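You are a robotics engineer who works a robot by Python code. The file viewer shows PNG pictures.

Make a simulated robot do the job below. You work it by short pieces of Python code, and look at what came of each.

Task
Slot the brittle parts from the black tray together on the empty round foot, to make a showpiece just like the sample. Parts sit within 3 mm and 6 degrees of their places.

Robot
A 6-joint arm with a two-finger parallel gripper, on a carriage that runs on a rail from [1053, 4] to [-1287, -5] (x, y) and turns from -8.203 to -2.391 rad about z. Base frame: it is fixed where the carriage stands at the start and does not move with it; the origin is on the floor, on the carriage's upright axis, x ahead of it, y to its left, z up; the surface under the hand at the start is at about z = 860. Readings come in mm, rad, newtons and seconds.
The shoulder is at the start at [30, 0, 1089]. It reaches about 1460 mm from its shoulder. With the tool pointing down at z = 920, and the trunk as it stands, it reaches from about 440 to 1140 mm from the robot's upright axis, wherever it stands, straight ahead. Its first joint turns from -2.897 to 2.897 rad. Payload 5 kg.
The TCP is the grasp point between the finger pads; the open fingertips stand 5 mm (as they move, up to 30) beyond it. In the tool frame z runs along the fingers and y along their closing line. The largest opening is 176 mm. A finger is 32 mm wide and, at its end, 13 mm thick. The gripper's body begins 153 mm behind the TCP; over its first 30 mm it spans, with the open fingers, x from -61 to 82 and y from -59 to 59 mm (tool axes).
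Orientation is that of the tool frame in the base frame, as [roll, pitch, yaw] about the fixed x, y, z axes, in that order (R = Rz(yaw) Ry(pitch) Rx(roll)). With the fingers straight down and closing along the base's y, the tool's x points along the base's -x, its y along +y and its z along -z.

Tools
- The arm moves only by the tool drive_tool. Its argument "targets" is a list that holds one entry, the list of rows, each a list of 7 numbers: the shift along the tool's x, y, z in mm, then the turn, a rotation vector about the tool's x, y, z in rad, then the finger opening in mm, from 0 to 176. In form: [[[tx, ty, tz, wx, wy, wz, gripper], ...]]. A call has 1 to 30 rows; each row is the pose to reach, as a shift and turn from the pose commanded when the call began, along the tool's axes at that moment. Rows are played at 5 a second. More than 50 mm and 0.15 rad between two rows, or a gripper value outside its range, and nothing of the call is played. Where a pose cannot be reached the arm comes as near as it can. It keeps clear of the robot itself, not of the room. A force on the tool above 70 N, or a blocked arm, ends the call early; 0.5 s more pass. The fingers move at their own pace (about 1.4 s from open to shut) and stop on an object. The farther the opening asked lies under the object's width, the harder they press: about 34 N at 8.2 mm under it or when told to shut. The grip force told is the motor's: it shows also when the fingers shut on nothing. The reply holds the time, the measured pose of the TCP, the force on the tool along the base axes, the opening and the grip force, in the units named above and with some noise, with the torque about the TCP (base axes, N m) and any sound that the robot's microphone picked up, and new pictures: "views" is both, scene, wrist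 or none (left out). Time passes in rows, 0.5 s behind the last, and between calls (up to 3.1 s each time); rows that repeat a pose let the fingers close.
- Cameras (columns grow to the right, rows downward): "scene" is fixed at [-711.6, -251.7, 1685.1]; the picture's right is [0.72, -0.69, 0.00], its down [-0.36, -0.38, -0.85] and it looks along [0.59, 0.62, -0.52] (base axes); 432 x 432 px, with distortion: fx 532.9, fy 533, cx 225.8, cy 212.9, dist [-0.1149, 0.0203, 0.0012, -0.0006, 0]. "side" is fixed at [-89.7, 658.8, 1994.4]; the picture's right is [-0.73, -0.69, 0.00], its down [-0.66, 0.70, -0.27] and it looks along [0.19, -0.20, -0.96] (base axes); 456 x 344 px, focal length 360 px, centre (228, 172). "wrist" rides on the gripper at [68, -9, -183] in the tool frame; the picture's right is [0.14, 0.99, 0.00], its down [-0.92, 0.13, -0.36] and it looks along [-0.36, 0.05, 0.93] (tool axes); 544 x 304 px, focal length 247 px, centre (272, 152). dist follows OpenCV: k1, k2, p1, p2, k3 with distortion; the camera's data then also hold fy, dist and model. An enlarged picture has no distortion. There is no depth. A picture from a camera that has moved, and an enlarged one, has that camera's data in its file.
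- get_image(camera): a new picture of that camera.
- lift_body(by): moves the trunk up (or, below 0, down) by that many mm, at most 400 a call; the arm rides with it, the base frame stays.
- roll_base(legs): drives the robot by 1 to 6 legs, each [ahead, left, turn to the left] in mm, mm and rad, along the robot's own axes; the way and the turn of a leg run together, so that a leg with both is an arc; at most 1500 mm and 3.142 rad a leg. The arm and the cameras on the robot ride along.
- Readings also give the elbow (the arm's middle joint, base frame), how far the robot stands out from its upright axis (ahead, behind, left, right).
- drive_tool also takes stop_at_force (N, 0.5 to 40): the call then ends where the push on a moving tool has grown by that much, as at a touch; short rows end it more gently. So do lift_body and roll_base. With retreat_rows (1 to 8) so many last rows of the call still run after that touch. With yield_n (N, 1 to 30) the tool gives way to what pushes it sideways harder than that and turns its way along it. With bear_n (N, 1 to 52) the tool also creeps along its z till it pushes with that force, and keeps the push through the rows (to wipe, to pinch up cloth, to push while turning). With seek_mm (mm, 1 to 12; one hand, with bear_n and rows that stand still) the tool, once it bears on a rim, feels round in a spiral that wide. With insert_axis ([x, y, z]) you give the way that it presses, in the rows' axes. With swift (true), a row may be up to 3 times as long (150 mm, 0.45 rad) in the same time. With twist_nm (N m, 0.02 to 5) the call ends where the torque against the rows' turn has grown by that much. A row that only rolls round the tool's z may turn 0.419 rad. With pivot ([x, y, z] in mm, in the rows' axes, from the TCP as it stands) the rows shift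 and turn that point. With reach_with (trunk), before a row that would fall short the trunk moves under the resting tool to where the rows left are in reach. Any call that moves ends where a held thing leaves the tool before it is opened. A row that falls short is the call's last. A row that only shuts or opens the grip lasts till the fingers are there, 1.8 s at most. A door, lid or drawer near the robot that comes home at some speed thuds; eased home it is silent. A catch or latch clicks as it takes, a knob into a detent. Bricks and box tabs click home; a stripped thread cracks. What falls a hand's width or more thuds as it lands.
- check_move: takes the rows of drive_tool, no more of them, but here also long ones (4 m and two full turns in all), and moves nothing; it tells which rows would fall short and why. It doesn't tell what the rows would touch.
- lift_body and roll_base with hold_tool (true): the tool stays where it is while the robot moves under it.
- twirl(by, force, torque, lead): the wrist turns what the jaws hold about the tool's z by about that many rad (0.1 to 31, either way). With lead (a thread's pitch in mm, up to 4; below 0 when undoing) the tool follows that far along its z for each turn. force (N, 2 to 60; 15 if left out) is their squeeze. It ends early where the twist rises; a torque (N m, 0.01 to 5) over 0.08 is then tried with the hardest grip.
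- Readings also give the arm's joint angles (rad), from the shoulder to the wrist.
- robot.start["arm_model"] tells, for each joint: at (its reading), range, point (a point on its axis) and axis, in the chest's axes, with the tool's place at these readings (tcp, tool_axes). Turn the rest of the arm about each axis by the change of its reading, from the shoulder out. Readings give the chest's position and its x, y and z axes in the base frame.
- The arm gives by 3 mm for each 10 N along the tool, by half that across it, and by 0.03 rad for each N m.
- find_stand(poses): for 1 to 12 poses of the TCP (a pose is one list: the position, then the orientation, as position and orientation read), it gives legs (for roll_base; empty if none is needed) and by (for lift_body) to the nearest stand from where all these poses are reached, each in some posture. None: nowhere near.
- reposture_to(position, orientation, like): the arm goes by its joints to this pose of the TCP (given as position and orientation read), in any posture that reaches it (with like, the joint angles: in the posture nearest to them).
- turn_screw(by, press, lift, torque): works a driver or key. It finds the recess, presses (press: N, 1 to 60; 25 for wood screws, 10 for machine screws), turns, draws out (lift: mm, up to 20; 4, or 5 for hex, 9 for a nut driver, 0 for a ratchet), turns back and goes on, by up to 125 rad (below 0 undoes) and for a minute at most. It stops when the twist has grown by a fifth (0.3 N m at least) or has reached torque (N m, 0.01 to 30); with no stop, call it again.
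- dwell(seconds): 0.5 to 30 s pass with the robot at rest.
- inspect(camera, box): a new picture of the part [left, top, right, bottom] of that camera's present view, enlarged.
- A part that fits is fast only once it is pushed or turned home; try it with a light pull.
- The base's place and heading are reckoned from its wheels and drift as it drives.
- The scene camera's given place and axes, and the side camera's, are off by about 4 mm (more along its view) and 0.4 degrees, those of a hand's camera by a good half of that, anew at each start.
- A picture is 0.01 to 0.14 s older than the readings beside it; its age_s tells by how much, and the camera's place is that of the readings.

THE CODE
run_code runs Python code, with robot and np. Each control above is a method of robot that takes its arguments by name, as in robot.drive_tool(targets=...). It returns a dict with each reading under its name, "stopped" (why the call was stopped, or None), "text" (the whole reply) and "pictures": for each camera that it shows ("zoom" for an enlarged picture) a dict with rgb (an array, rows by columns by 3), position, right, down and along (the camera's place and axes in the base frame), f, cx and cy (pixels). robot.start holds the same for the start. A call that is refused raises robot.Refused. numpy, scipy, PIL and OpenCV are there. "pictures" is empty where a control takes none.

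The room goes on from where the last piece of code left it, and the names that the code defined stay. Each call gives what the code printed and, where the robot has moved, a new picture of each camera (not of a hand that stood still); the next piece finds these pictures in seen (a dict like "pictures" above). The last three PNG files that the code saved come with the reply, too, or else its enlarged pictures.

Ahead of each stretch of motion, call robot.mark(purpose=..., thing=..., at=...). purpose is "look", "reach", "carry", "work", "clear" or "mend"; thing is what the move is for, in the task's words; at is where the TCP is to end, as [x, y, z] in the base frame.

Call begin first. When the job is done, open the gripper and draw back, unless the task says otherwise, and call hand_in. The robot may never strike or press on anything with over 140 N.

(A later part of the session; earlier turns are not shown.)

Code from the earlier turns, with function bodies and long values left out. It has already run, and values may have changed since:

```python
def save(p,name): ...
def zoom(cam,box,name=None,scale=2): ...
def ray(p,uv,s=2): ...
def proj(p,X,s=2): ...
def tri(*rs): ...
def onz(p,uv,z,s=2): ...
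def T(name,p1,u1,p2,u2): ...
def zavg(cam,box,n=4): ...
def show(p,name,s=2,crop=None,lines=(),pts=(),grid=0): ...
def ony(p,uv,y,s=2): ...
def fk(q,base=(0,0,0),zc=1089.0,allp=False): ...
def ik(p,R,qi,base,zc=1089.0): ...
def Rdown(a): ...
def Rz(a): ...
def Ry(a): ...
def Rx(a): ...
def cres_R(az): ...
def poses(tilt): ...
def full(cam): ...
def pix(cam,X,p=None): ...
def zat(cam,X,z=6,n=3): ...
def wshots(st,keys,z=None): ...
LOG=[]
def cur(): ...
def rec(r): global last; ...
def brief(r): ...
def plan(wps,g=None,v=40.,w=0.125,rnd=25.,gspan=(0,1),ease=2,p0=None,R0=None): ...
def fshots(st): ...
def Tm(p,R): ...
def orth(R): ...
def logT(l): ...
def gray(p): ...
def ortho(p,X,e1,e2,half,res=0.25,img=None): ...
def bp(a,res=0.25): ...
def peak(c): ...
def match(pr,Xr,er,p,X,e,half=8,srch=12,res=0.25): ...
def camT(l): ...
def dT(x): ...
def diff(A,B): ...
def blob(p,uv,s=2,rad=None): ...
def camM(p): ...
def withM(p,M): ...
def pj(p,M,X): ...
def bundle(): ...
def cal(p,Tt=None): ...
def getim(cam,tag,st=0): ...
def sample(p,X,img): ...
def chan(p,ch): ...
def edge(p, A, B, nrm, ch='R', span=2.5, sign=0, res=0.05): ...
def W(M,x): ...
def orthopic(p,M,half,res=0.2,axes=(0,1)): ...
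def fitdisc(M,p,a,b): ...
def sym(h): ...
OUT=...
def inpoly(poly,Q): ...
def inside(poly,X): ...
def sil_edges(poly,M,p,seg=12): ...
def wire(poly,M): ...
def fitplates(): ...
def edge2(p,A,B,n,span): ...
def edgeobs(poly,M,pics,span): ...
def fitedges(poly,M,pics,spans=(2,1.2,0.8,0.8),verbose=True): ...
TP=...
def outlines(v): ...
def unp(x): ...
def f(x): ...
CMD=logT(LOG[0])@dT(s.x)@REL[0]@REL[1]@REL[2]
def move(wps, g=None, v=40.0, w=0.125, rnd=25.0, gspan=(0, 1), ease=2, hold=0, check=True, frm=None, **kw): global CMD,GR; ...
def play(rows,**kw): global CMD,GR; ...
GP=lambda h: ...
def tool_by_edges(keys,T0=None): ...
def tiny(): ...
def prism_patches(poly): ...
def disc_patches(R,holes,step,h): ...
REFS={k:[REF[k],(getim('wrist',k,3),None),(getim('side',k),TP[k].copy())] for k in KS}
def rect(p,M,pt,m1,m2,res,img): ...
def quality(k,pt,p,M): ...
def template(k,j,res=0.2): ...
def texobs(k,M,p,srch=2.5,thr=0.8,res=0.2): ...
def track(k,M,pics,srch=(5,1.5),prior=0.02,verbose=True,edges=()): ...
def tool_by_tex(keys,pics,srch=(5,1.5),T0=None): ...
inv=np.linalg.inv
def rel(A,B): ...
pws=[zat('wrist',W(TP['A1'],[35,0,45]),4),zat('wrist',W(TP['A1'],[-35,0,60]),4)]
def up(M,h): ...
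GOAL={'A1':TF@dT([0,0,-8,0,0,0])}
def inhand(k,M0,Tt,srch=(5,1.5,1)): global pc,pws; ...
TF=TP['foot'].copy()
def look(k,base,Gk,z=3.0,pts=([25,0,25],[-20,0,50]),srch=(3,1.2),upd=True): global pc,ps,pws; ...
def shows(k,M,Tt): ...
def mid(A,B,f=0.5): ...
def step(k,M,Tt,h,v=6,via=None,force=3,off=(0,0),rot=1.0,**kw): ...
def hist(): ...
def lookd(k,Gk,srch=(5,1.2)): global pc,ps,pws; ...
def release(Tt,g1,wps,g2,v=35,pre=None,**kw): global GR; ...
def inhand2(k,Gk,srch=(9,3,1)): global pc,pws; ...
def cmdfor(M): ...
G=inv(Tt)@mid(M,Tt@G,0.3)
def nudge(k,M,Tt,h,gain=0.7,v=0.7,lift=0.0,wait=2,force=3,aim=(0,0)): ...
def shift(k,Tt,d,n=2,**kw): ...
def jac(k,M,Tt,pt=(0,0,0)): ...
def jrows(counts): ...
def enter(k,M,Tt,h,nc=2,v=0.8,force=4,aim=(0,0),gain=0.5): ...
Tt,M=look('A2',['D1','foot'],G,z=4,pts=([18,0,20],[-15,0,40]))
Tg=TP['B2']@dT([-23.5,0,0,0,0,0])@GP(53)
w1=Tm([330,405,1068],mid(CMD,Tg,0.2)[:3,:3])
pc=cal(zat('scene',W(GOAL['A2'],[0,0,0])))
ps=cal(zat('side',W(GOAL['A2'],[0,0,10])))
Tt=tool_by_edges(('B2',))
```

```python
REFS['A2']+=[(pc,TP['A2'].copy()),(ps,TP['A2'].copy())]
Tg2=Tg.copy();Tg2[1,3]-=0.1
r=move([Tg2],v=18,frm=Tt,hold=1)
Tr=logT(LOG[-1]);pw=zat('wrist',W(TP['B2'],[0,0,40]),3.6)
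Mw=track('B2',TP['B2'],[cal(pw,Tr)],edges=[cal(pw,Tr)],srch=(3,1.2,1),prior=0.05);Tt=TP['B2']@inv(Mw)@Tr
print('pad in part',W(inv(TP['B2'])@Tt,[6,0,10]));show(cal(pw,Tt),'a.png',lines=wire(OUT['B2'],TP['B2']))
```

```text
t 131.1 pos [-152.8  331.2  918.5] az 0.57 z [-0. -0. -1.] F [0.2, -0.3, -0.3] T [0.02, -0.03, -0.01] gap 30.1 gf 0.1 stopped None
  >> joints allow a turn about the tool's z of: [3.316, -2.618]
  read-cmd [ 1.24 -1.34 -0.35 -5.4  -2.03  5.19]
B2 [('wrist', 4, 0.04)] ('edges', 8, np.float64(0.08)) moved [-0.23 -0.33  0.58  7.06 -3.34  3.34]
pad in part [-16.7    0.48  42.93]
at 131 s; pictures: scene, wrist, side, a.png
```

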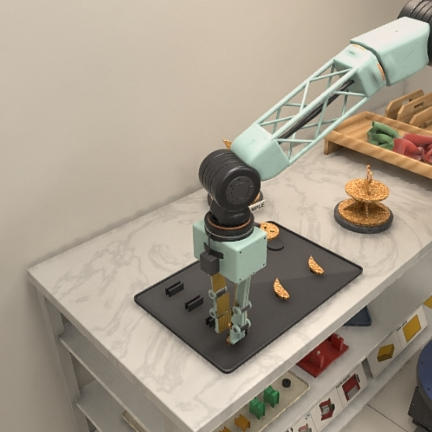

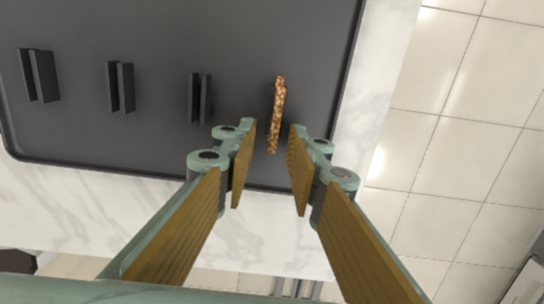

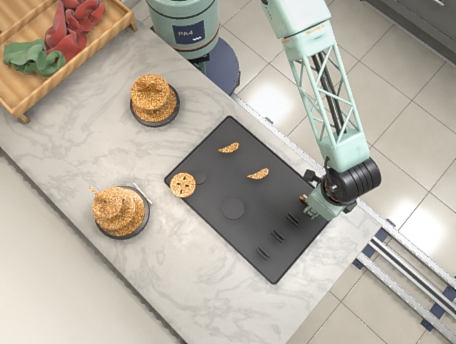

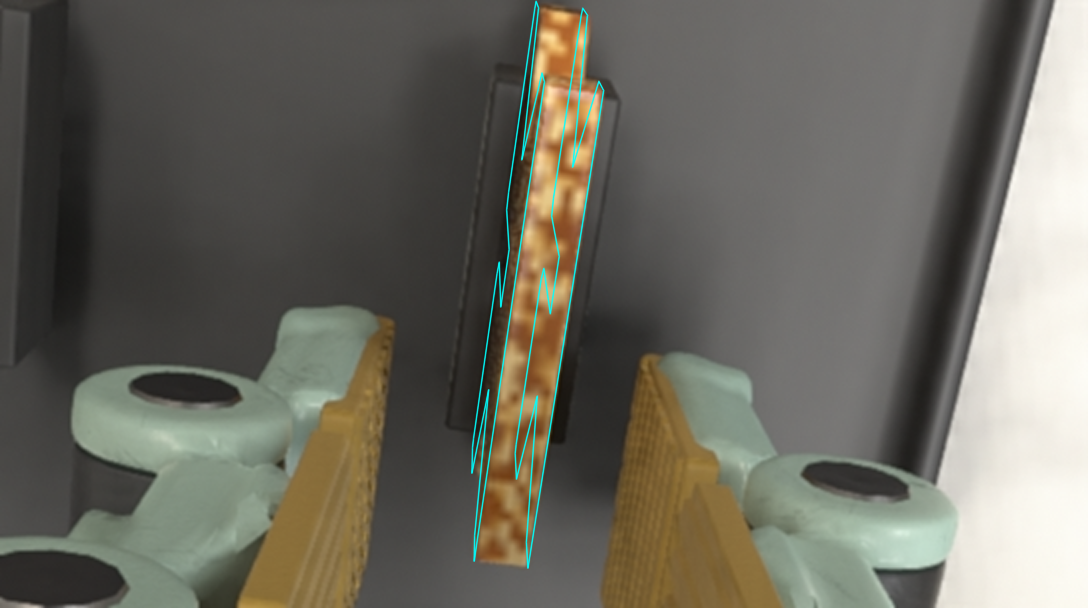

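```python
dl=list(Tt[:3,:3].T@np.array([-0.7,-0.2,0]))+[0,0,0]
r=play([dl+[12],dl+[2.5],dl+[2.5]])
Tt=Tt@dT(np.array(dl));G=inv(Tt)@TP['B2']
GOAL['B2']=Tm(W(TP['A2'],[-0.1,-0.1,0]),TF[:3,:3]);GOAL['B2'][2,3]=TP['D1'][2,3];Tgoal=GOAL['B2']@inv(G)
robot.mark(purpose='carry',thing='small brittle plate with the bottom slot, across the other small plate',at=list(Tgoal[:3,3]))
r=move([up(Tt,28)],v=8,ease=2,frm=Tt,stop_at_force=8)
Ms,G2=inhand2('B2',G);show(pc,'a.png',lines=wire(OUT['B2'],Ms));Tr=logT(LOG[-1]);show(cal(pws[0],Tr),'b.png',lines=wire(OUT['B2'],Tr@G2))
```

```text
t 132.5 pos [-152.7  330.4  918.3] az 0.57 z [-0. -0. -1.] F [-0.3, 0.4, -0.6] T [-0.02, -0.01, 0.0] gap 6.0 gf 32.4 stopped None
  >> mean force: [0.16, 0.08, -0.21]
  >> joints allow a turn about the tool's z of: [3.316, -2.618]
  read-cmd [ 2.04 -1.94 -0.54 -5.4  -2.03  5.19]
t 134.5 pos [-152.7  332.7  946.4] az 0.57 z [-0. -0. -1.] F [-0.4, 1.1, -0.2] T [0.0, 0.01, 0.04] gap 6.0 gf 31.9 stopped None
  >> joints allow a turn about the tool's z of: [3.316, -2.618]
  read-cmd [ 2.08  0.71 -0.44 -5.4  -2.03  5.19]
B2 [('scene', 1, 0.0)]  moved [-0.01 -0.02 -0.02  0.09 -0.02 -0.03]
B2 [('wrist', 2, 0.17), ('wrist', 1, 0.04)] ('edges', 10, np.float64(0.1)) moved [ -0.22   0.16  -0.29  -5.18   0.37 -16.7 ]
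slip [ -0.22   0.16  -0.29  -5.24   0.3  -16.68] tool in part [-23.15   0.43 -53.23  -5.43  -4.01 -16.75]
at 135 s; pictures: scene, wrist, side, a.png, b.png
```

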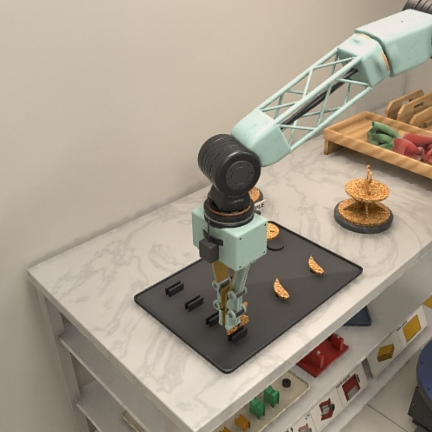

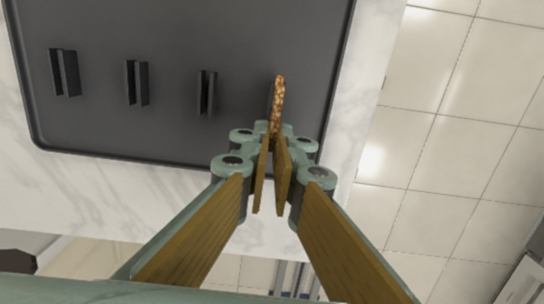

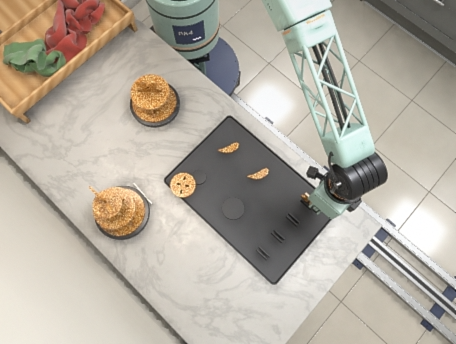

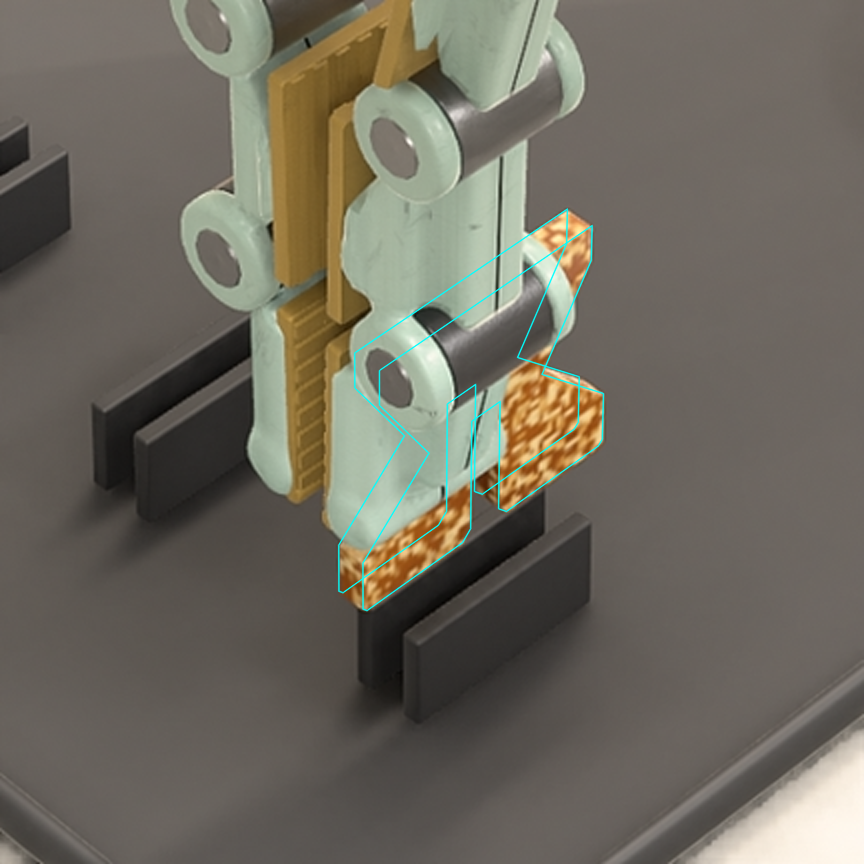

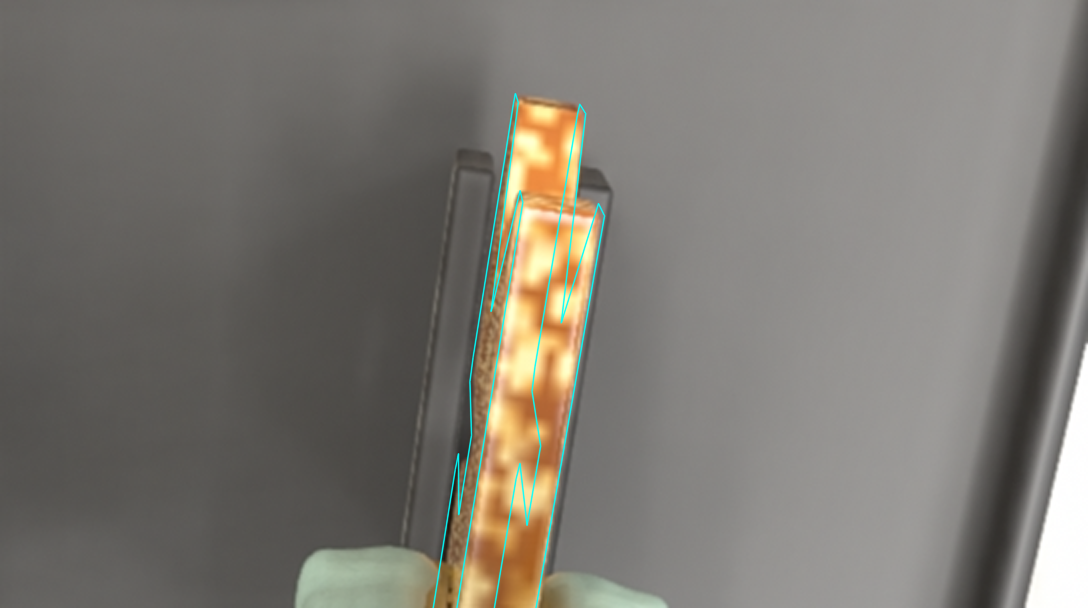

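```python
G=mid(G,G2,0.7);Tgoal=GOAL['B2']@inv(G)
w1=up(CMD,50);w1[0,3]+=30
r=move([w1,cmdfor(up(Tgoal,112)),cmdfor(up(Tgoal,70))],v=38,rnd=35,ease=5,hold=1)
Tt,M=look('B2',['D1','A2'],G,z=4,pts=([15,0,25],[-5,0,45]),srch=(6,2,1));hist();shows('B2',M,Tt)
```

```text
t 139.7 pos [ 454.2  436.9 1082.9] az -46.01 z [-0. -0. -1.] F [-0.6, 0.1, -1.1] T [0.0, -0.03, 0.0] gap 6.0 gf 32.1 stopped None
  >> joints allow a turn about the tool's z of: [3.142, -2.793]
  read-cmd [ 0.72 -1.04  0.98  0.28 -4.9   2.93]
D1 [('scene', 40, 0.03), ('side', 31, 0.03)]  moved [-0.09  0.05  0.16 -0.23  0.45 -0.11]
A2 [('scene', 8, 0.09), ('side', 13, 0.05)]  moved [-0.06  0.04  0.1  -0.88  0.34  0.67]
tool 58 0.014 seen-read [ 0.26  1.   -1.16 -2.29 -0.32 -1.12]
B2 [('scene', 7, 0.06), ('wrist', 2, 0.04), ('wrist', 2, 0.04), ('wrist', 2, 0.02)]  moved [ 0.08 -0.15  0.65 -3.35  2.28  8.56]
part in goal [ 0.72 -0.08 70.58 -1.51 -5.91 10.39]  by hand camera [ 0.56 -0.03 69.93  2.43 -5.04  1.82]
seen-cmd [ 0.97 -0.04 -0.19 -2.01 -5.22  1.82] [0.344, 0.166, 0.0, 2.204, 0.005, 0.77, -0.157]
at 140 s; pictures: scene, wrist, side, a.png, b.png, c.png
```

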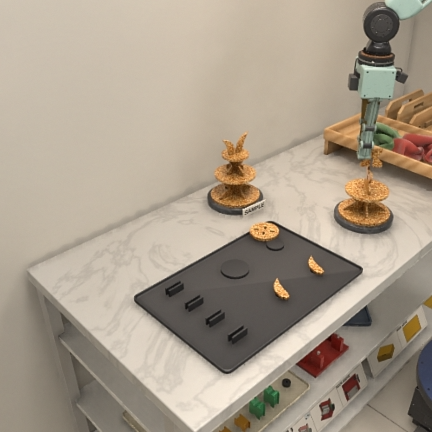

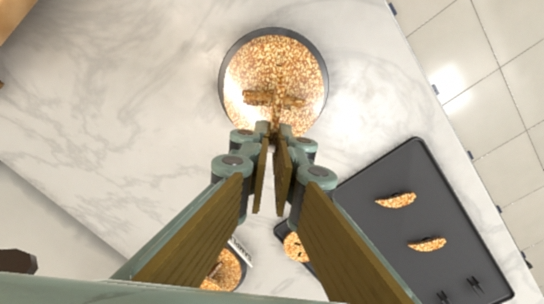

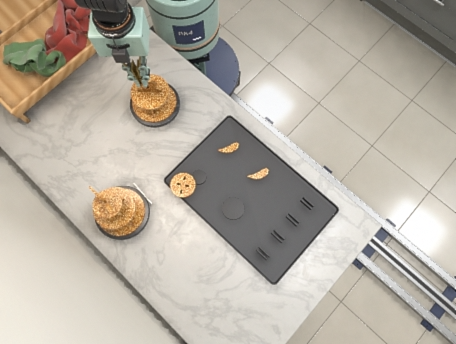

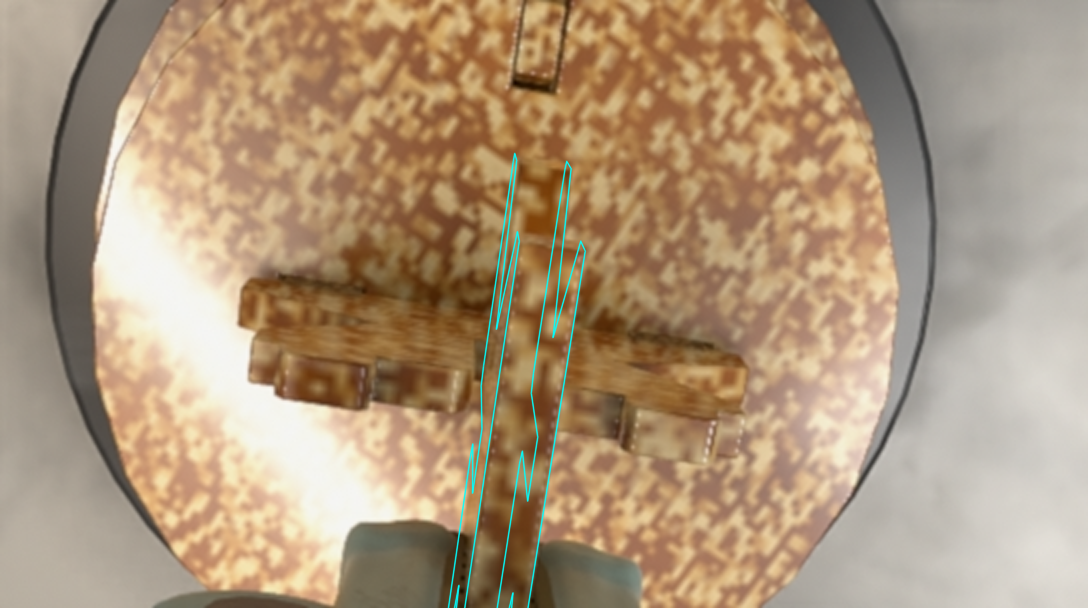

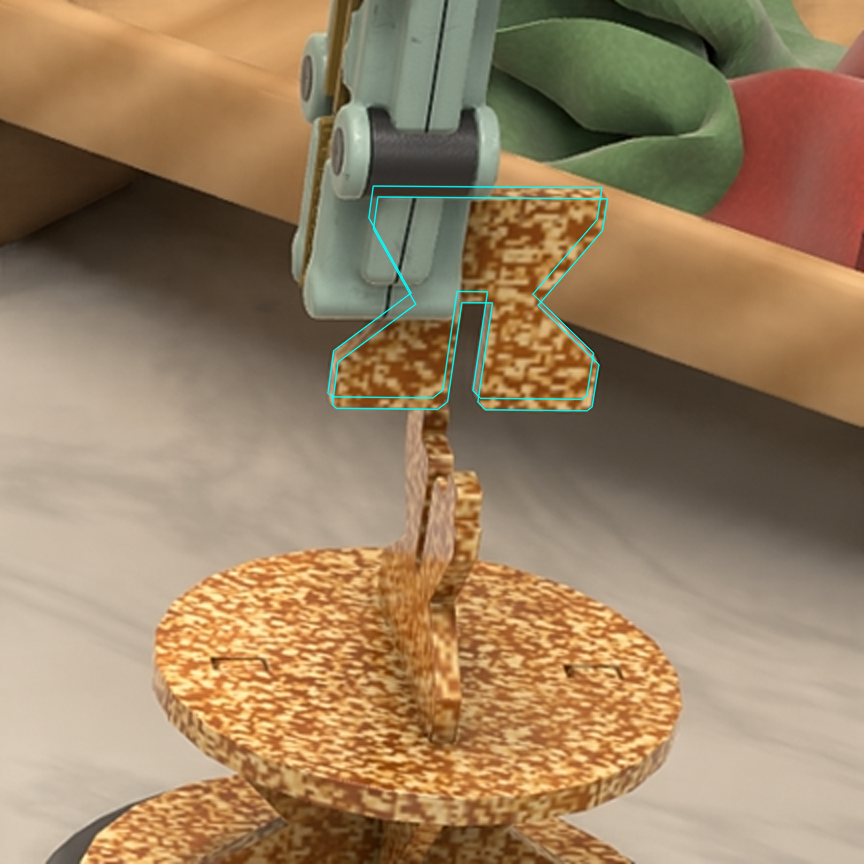

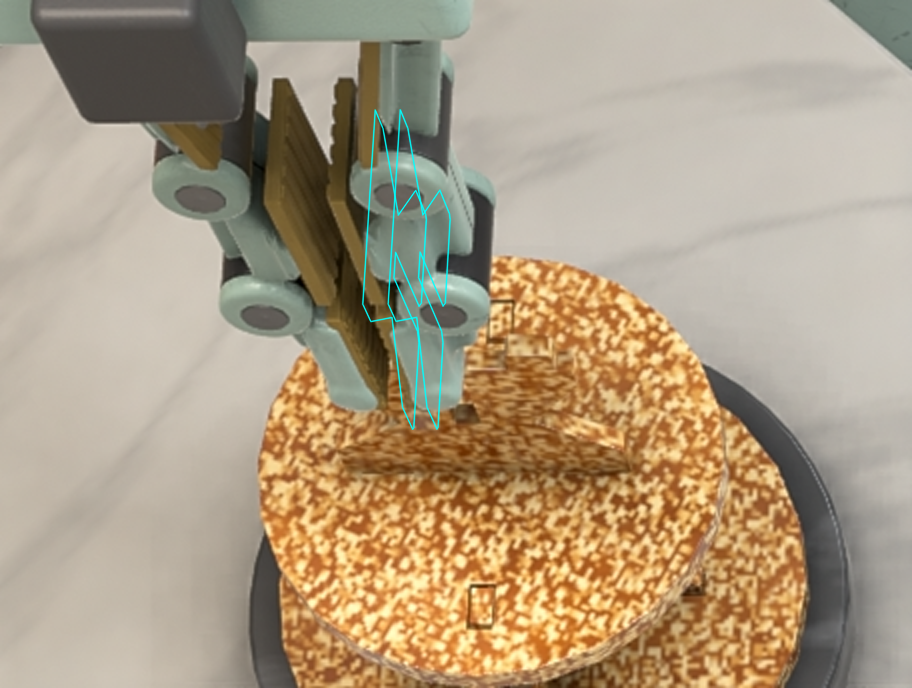

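```python
G=inv(Tt)@M;REFS['B2'].append((pc,M.copy()))
r=step('B2',M,Tt,29.5,v=5,via=60,rot=1.0,off=(0.1,0),force=3,hold=1)
Tt,M=look('B2',['D1','A2'],G,z=4,pts=([15,0,25],[-5,0,45]));hist();print('in A2',rel(M,TP['A2']@dT([0,0,0,0,0,-np.pi/2])));show(pc,'a.png')
```

```text
t 142.2 pos [ 452.8  438.2 1040.4] az -46.58 z [-0.01  0.   -1.  ] F [0.4, -0.4, -0.8] T [-0.03, -0.02, 0.01] gap 6.0 gf 32.5 stopped None
  >> joints allow a turn about the tool's z of: [3.142, -2.793]
  read-cmd [-0.42 -0.2  -0.58  1.48 -1.67  3.32]
D1 [('scene', 39, 0.03), ('side', 31, 0.05)]  moved [ 0.04 -0.02 -0.09  0.1  -0.06  0.06]
A2 [('scene', 4, 0.05), ('side', 4, 0.15)]  moved [-0.02  0.01  0.06  2.63 -1.65 -0.14]
tool 41 0.019 seen-read [ 1.28 -0.3  -0.63 -2.42 -2.79 -0.66]
B2 [('scene', 12, 0.02), ('wrist', 2, 0.02), ('wrist', 1, 0.01), ('wrist', 2, 0.05)]  moved [-0.04  0.04  0.    0.77  0.27  0.78]
part in goal [ 0.03 -0.47 28.45  0.5   2.04  1.63]  by hand camera [ 0.09 -0.47 28.45  0.17  1.3   0.84]
seen-cmd [ 0.86 -0.5  -1.21 -0.95 -4.45  2.66] [0.346, 0.213, 0.0, 2.257, 0.009, 0.661, -0.152]
in A2 [ 0.23 -0.46 28.19 -2.71  2.43  0.63]
at 142 s; pictures: scene, wrist, side, a.png
```

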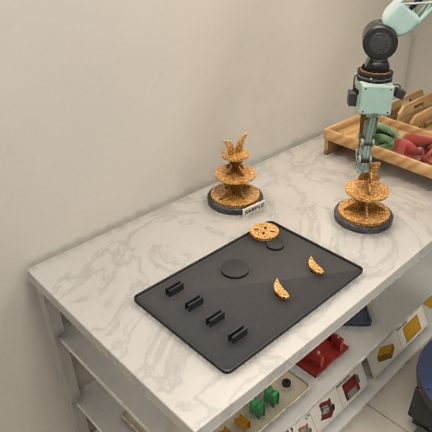

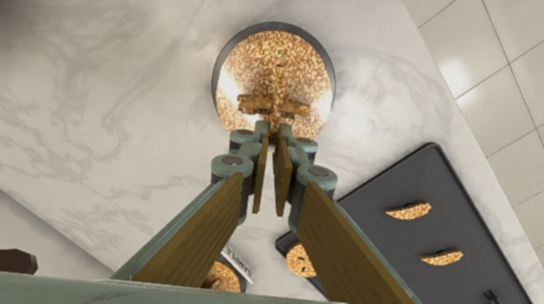

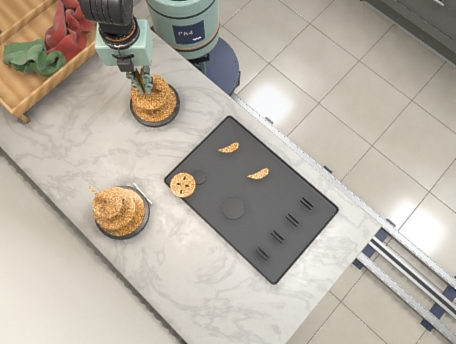

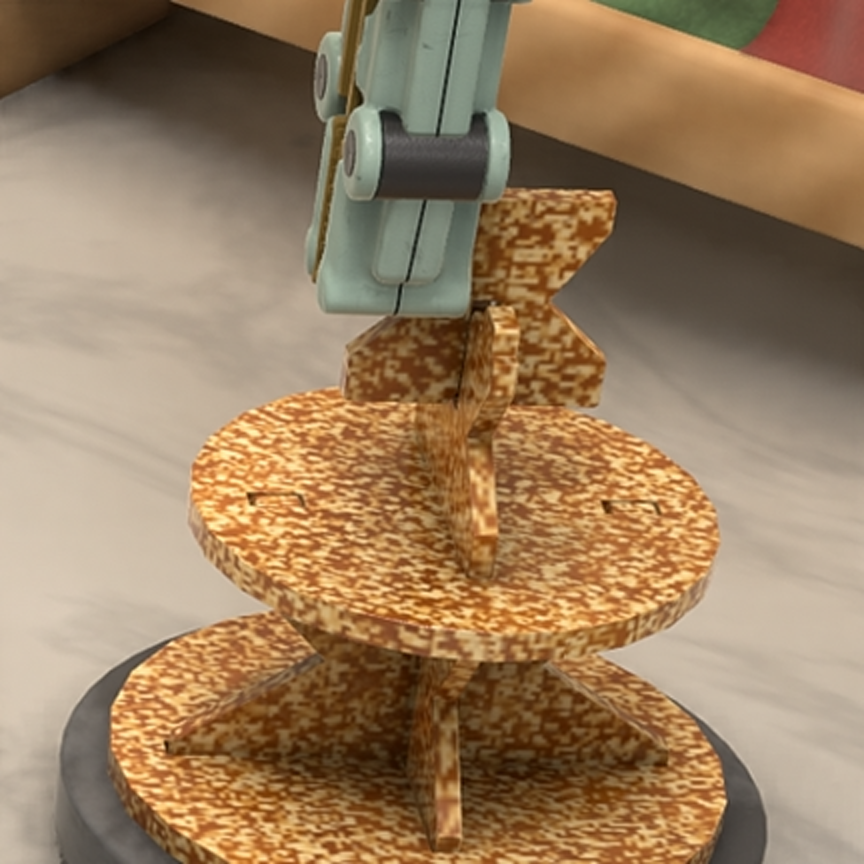

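```python
print(jac('B2',M,Tt,(0,0,27)))
def enter2(k,M,Tt,trim,h,prof,force=4,wait=2,lat=(0,0)):
    e=rel(M,GOAL[k]);a=np.array(jrows([trim])[0]);rows=[list(a)]*wait
    dz=(np.array(trim)@jac(k,M,Tt))[2];D=e[2]+dz-h;Rr=Tt[:3,:3].T@GOAL[k][:3,:3]
    for s in prof(D):
        b=a.copy();b[:3]+=Rr@[lat[0]*s/D,lat[1]*s/D,-s];rows.append(list(b))
    return play(rows,stop_at_force=force)
r=enter2('B2',M,Tt,[0,0,0,-0.6,0,0.5],0.9,lambda D:np.r_[0.8,1.6,2.4,3.4,np.linspace(5,D-3.6,8),D-2.2,D-1.3,D-0.6,D],wait=1)
Tt,M=look('B2',['D1','A2'],G,z=4,pts=([15,0,25],[-5,0,45]));hist();print('in A2',rel(M,TP['A2']@dT([0,0,0,0,0,-np.pi/2])));show(pc,'a.png')
```

```text
[[ 0.17  1.13  0.    0.01  0.   -2.34]
 [ 0.18 -0.02 -1.15 -0.33 -2.32 -0.  ]
 [ 1.62 -0.23 -0.71 -0.33 -2.32 -0.  ]
 [-0.08 -0.55 -0.   -1.43  0.21 -1.84]
 [ 0.83 -0.12  0.05 -0.35 -2.31  0.01]
 [ 0.   -0.05  0.   -0.01 -0.01 -2.34]]
t 145.8 pos [ 455.5  438.5 1013.9] az -46.58 z [-0.01  0.   -1.  ] F [-0.4, 1.1, -1.2] T [0.0, -0.02, 0.0] gap 6.0 gf 32.7 stopped None
  >> joints allow a turn about the tool's z of: [3.142, -2.793]
  read-cmd [ 2.17 -0.09  0.47  0.99 -0.96  3.39]
D1 [('scene', 27, 0.02), ('side', 26, 0.02)]  moved [ 0.06 -0.03 -0.08  0.24 -0.53  0.16]
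A2 [('scene', 4, 0.04), ('side', 1, 0.02)]  moved [ 0.09  0.14 -0.01  2.27 -1.09  1.1 ]
tool 37 0.027 seen-read [-1.06  0.1  -0.79 -1.1  -4.24 -0.63]
B2 [('scene', 8, 0.04), ('wrist', 2, 0.03), ('wrist', 2, 0.04), ('wrist', 2, 0.06)]  moved [-0.08 -0.06  0.13 -0.42  1.39  1.9 ]
part in goal [-0.18  0.28  1.91  0.83  1.92  2.78]  by hand camera [-0.17  0.38  1.78  2.13  1.27  0.88]
seen-cmd [ 1.11  0.01 -0.33 -0.12 -5.2   2.76] [0.347, 0.25, 0.0, 2.283, 0.009, 0.6, -0.155]
in A2 [ 0.06  0.05  1.66 -4.74  1.39  0.68]
at 146 s; pictures: scene, wrist, side, a.png
```

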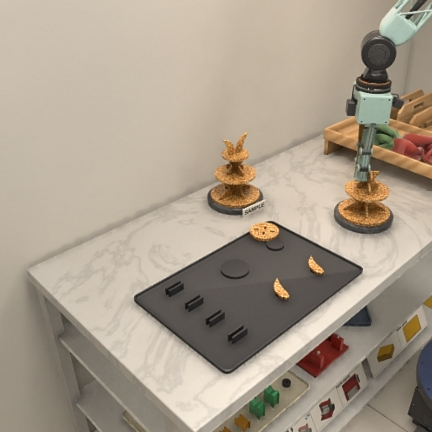

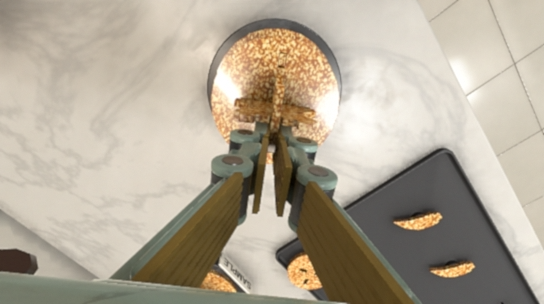

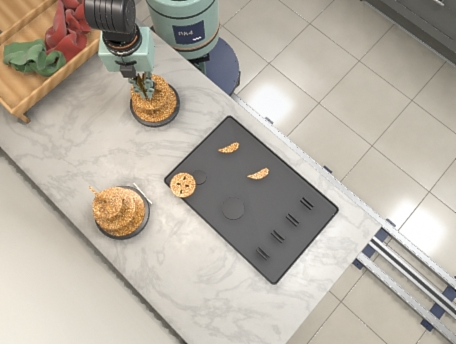

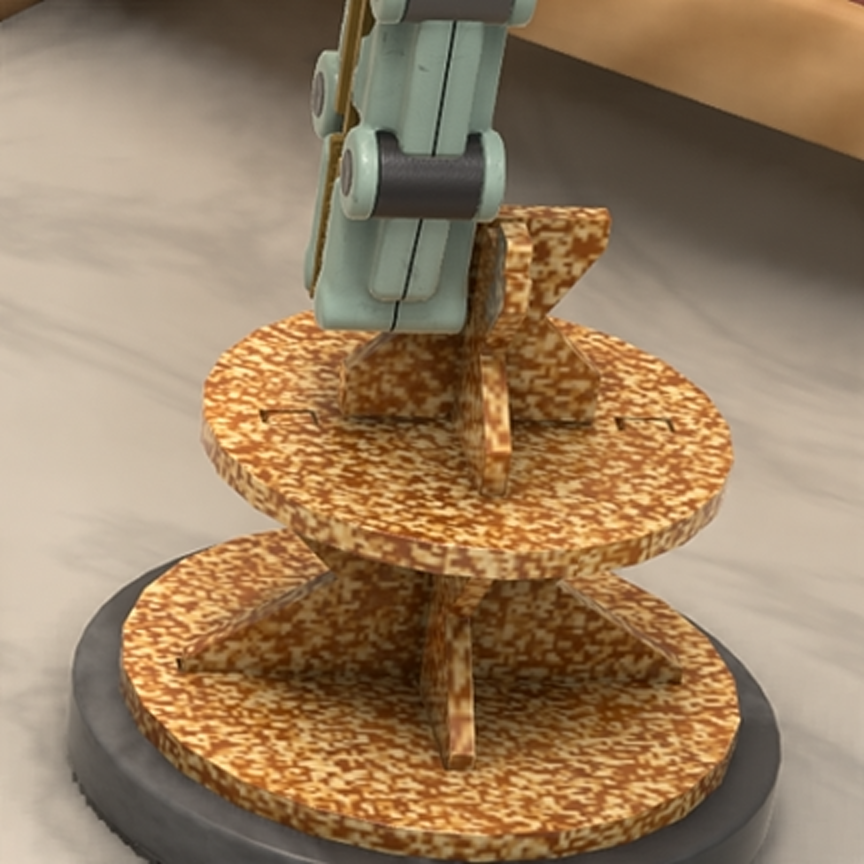

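```python
TP['B2']=M.copy()
robot.mark(purpose='clear',thing='small brittle plate with the bottom slot',at=list(up(Tt,55)[:3,3]))
r=release(Tt,24,[up(Tt,55)@dT([-4,0,0,0,0,0])],24,pre=[0,0,-1.3],v=25)
Tg=Tm(W(TP['D2'],[0,0,17.8]),Rdown(-95.6))
robot.mark(purpose='reach',thing='small brittle disc',at=list(Tg[:3,3]))
w1=Tm([345,490,1066],mid(CMD,Tg,0.3)[:3,:3])
r=move([w1,up(Tg,70),up(Tg,22)],g=89,v=42,rnd=45,ease=3,gspan=(0.1,0.8),hold=1)
pc=cal(zat('scene',W(GOAL['A2'],[0,0,0])));ps=cal(zat('side',W(GOAL['A2'],[0,0,10])))
for k in ('D1','A2','B2'): TP[k]=track(k,TP[k],[pc,ps],srch=(3,1),prior=0.05)
print(rel(TP['D1'],TF),rel(TP['A2'],TF@dT([0,0,70,0,0,np.pi/2])),rel(TP['B2'],TF@dT([0,0,70,0,0,0])))
pw=zat('wrist',TP['D2'][:3,3],2.5);Tt=tool_by_tex(['D2'],[pw]);print(rel(Tg,Tt));hist();show(pc,'a.png')
show(getim('side','D2'),'b.png',lines=[W(Tg,[[16,s*44.5,25],[16,s*57.5,25],[-16,s*57.5,25],[-16,s*44.5,25],[16,s*44.5,25]]) for s in (1,-1)])
```

```text
t 148.2 pos [ 452.2  441.1 1068.3] az -46.58 z [-0.01  0.01 -1.  ] F [0.6, 0.0, -0.1] T [-0.05, -0.03, 0.0] gap 24.1 gf 0.1 stopped None
  >> joints allow a turn about the tool's z of: [3.142, -2.793]
  read-cmd [ 1.33 -0.39 -0.17  1.72 -0.27  3.39]
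t 151.0 pos [197.1 557.3 921.3] az -95.74 z [-0. -0. -1.] F [0.2, 0.7, -0.2] T [-0.01, 0.03, 0.01] gap 89.3 gf 0.1 stopped None
  >> joints allow a turn about the tool's z of: [2.094, -3.84]
  read-cmd [ 0.88 -0.95  0.62 -2.83  1.88 -2.47]
D1 [('scene', 27, 0.01)]  moved [-0.27 -0.14  0.17 -0.2   0.2  -0.12]
A2 [('scene', 6, 0.06), ('side', 1, 0.03)]  moved [-0.27 -0.22 -0.13 -4.98  5.73 -1.91]
B2 [('scene', 14, 0.07), ('side', 3, 0.02)]  moved [-0.03 -0.03 -1.81 -4.32 -1.59 -6.62]
[-0.09 -0.18 70.16 -0.11  0.09 -0.96] [0.14 0.44 0.13 0.81 2.02 0.18] [-0.36  0.49  0.11 -0.97 -2.32 -3.84]
tool 64 0.009 seen-read [-0.45 -0.18 -1.14  0.85  0.27 -0.14]
[-1.13  0.5  21.48  1.95 -2.18 -2.61]
seen-cmd [ 0.43 -1.13 -0.52 -1.98  2.16 -2.61] [0.159, 0.649, 0.0, 1.777, 0.003, 0.716, 0.895]
at 151 s; pictures: scene, wrist, side, a.png, b.png
```

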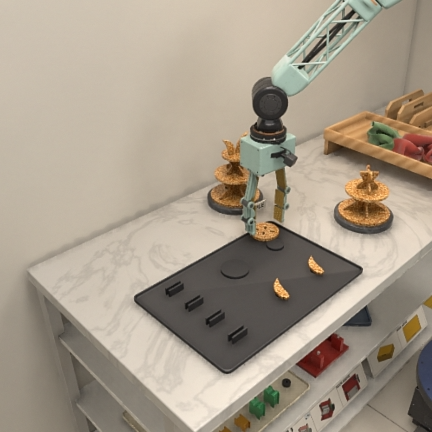

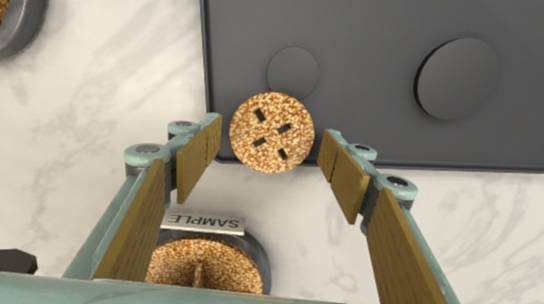

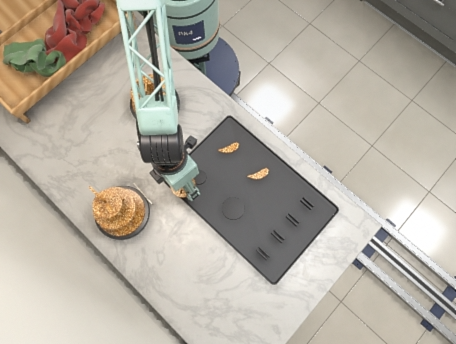

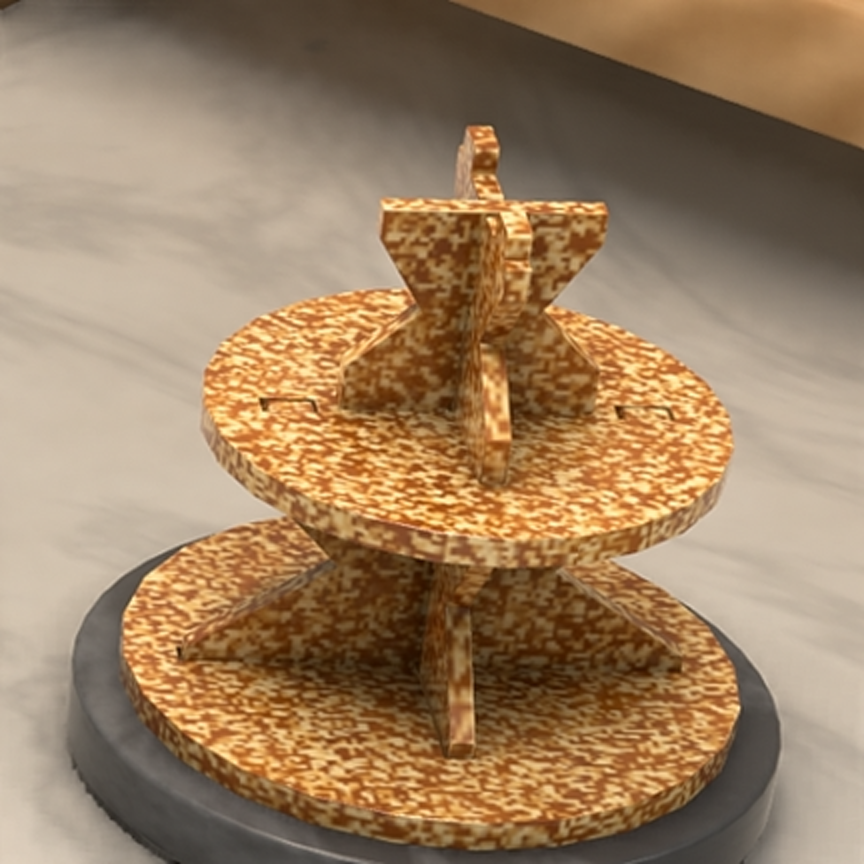

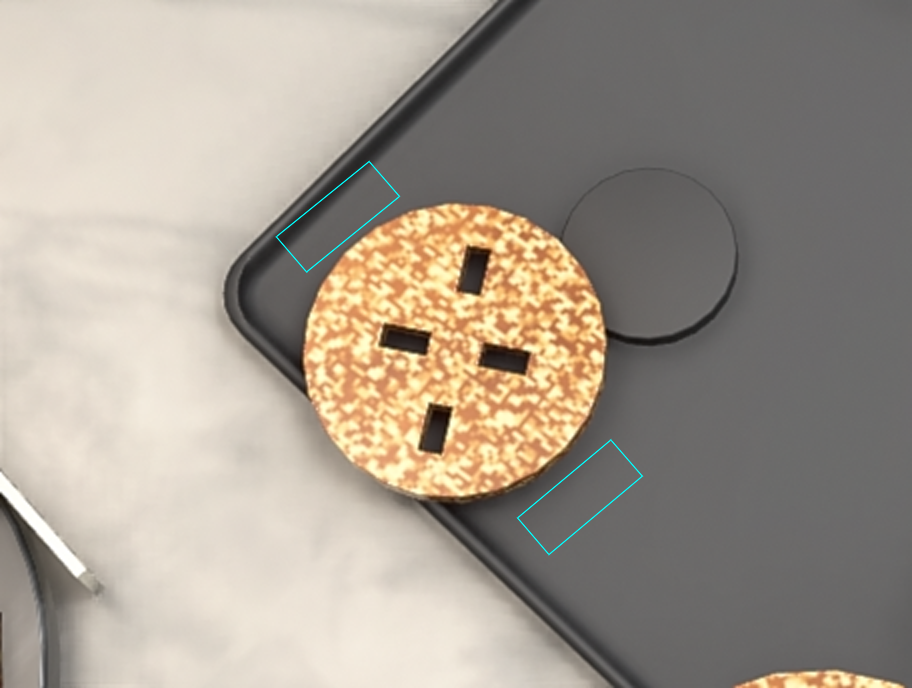

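```python
r=move([Tg],g=86,v=5,ease=1,frm=Tt,stop_at_force=4)
pw=zat('wrist',TP['D2'][:3,3],2.5);Tt=tool_by_tex(['D2'],[pw]);e=rel(Tg,Tt);print(e)
if not r['stopped'] and abs(e[2])<1.3 and abs(e[1])<1.5:
    dl=[0,e[1]*0.7,max(e[2],0)*0.7,0,0,0]
    r=play([dl+[82.5],dl+[75],dl+[75]])
pc=cal(zat('scene',W(Tt,[0,0,10]),6));show(pc,'a.png');M=track('D2',TP['D2'],[pc],prior=0.1)
```

```text
t 152.5 pos [198.6 557.2 898.6] az -95.17 z [-0. -0. -1.] F [-0.2, -0.1, -0.3] T [-0.01, 0.04, 0.04] gap 86.1 gf 0.0 stopped None
  >> joints allow a turn about the tool's z of: [2.094, -3.84]
  read-cmd [ 2.77 -2.22 -0.6  -4.92  3.02  4.93]
tool 64 0.012 seen-read [-1.66  1.16 -0.81 -0.18 -0.   -1.49]
[ 0.18  0.71 -0.89  0.57 -3.18  6.04]
t 153.7 pos [198.4 556.9 899. ] az -95.28 z [ 0.  0. -1.] F [-0.3, 0.4, 1.0] T [-0.02, -0.05, -0.03] gap 79.2 gf 13.0 stopped None
  >> mean force: [-0.15, 0.11, 0.12]
  >> joints allow a turn about the tool's z of: [2.094, -3.84]
  read-cmd [ 3.06 -2.57 -0.2  -1.33 -1.52  2.92]
D2 [('scene', 53, 0.01)]  moved [ 0.58 -0.04 -0.04  0.11  2.23  0.26]
at 154 s; pictures: scene, wrist, side, a.png
```

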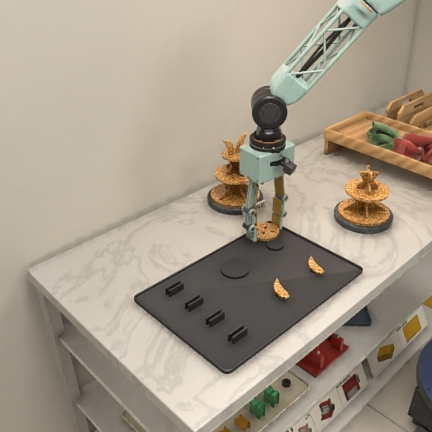

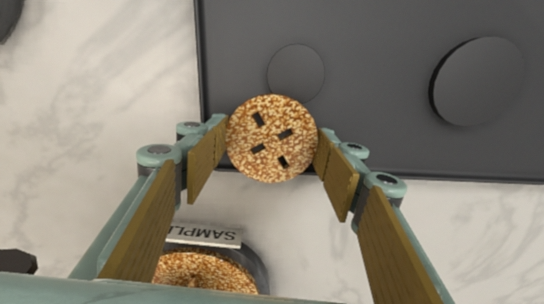

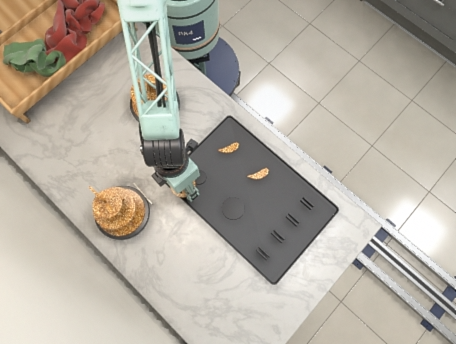

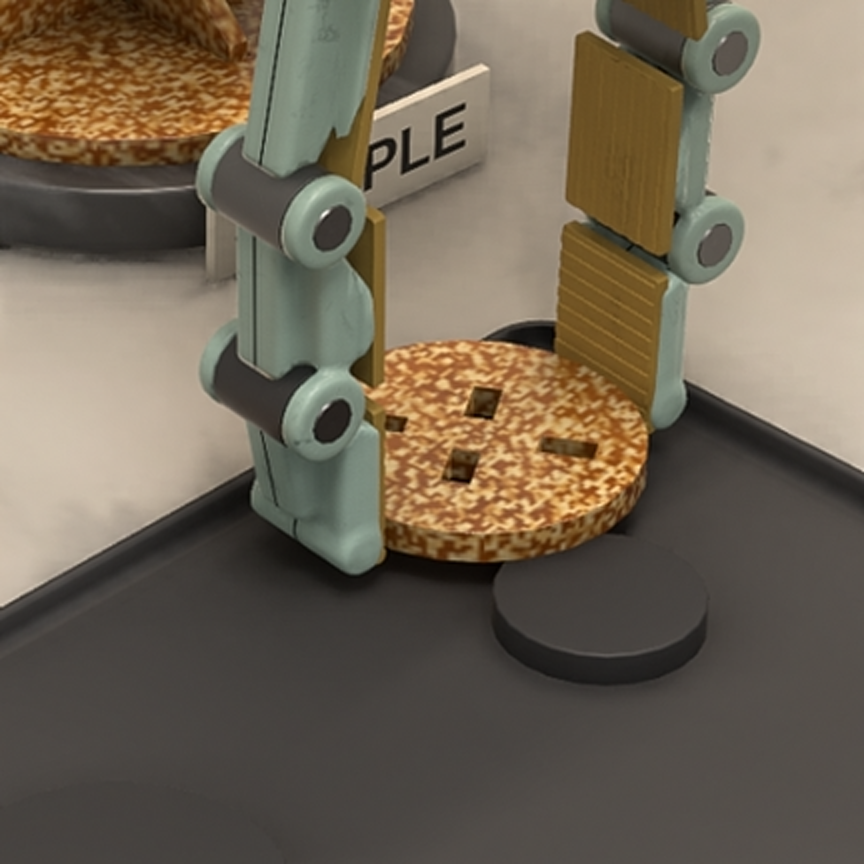

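```python
TP['D2']=M;Tt=tool_by_tex(['D2'],[zat('wrist',M[:3,3],2.8)]);G=inv(Tt)@M
GOAL['D2']=TF@dT([0,0,132,0,0,np.pi/2])@dT([0.42,0.35,0,0,0,0])
Tgoal=GOAL['D2']@inv(G)
robot.mark(purpose='carry',thing='small brittle disc, onto the tabs of the upper cross',at=list(Tgoal[:3,3]))
w1=up(CMD,75)
r=move([w1,cmdfor(up(Tgoal,62)),cmdfor(up(Tgoal,20))],v=30,rnd=35,ease=5,hold=1)
Tt,M=lookd('D2',G);hist();shows('D2',M,Tt)
```

```text
tool 63 0.014 seen-read [-1.65  1.29 -0.99  1.07  1.    0.71]
t 158.7 pos [ 472.3  421.4 1059.6] az 6.02 z [-0. -0. -1.] F [0.3, 0.8, -1.4] T [-0.01, 0.0, -0.01] gap 79.2 gf 12.7 stopped None
  >> joints allow a turn about the tool's z of: [4.014, -1.92]
  read-cmd [ 2.76  0.1   1.67 -5.38  2.08  0.78]
D2 [('scene', 61, 0.08), ('side', 62, 0.08)]  moved [-0.03 -0.06 -1.54 -1.04 -1.08 -1.5 ]
tool 51 0.023 seen-read [-0.04 -0.05 -1.52 -0.38 -0.6  -1.63]
part in goal [ 1.06 -1.48 20.12 -3.99  5.12 -0.73] slip [-0.01  0.   -0.02 -0.81  0.1   0.12]
seen-cmd [ 2.72  0.05  0.14 -5.76  1.49 -0.85] [0.354, 0.164, 0.0, 2.278, 0.005, 0.7, -1.075]
at 159 s; pictures: scene, wrist, side, a.png, b.png, c.png
```

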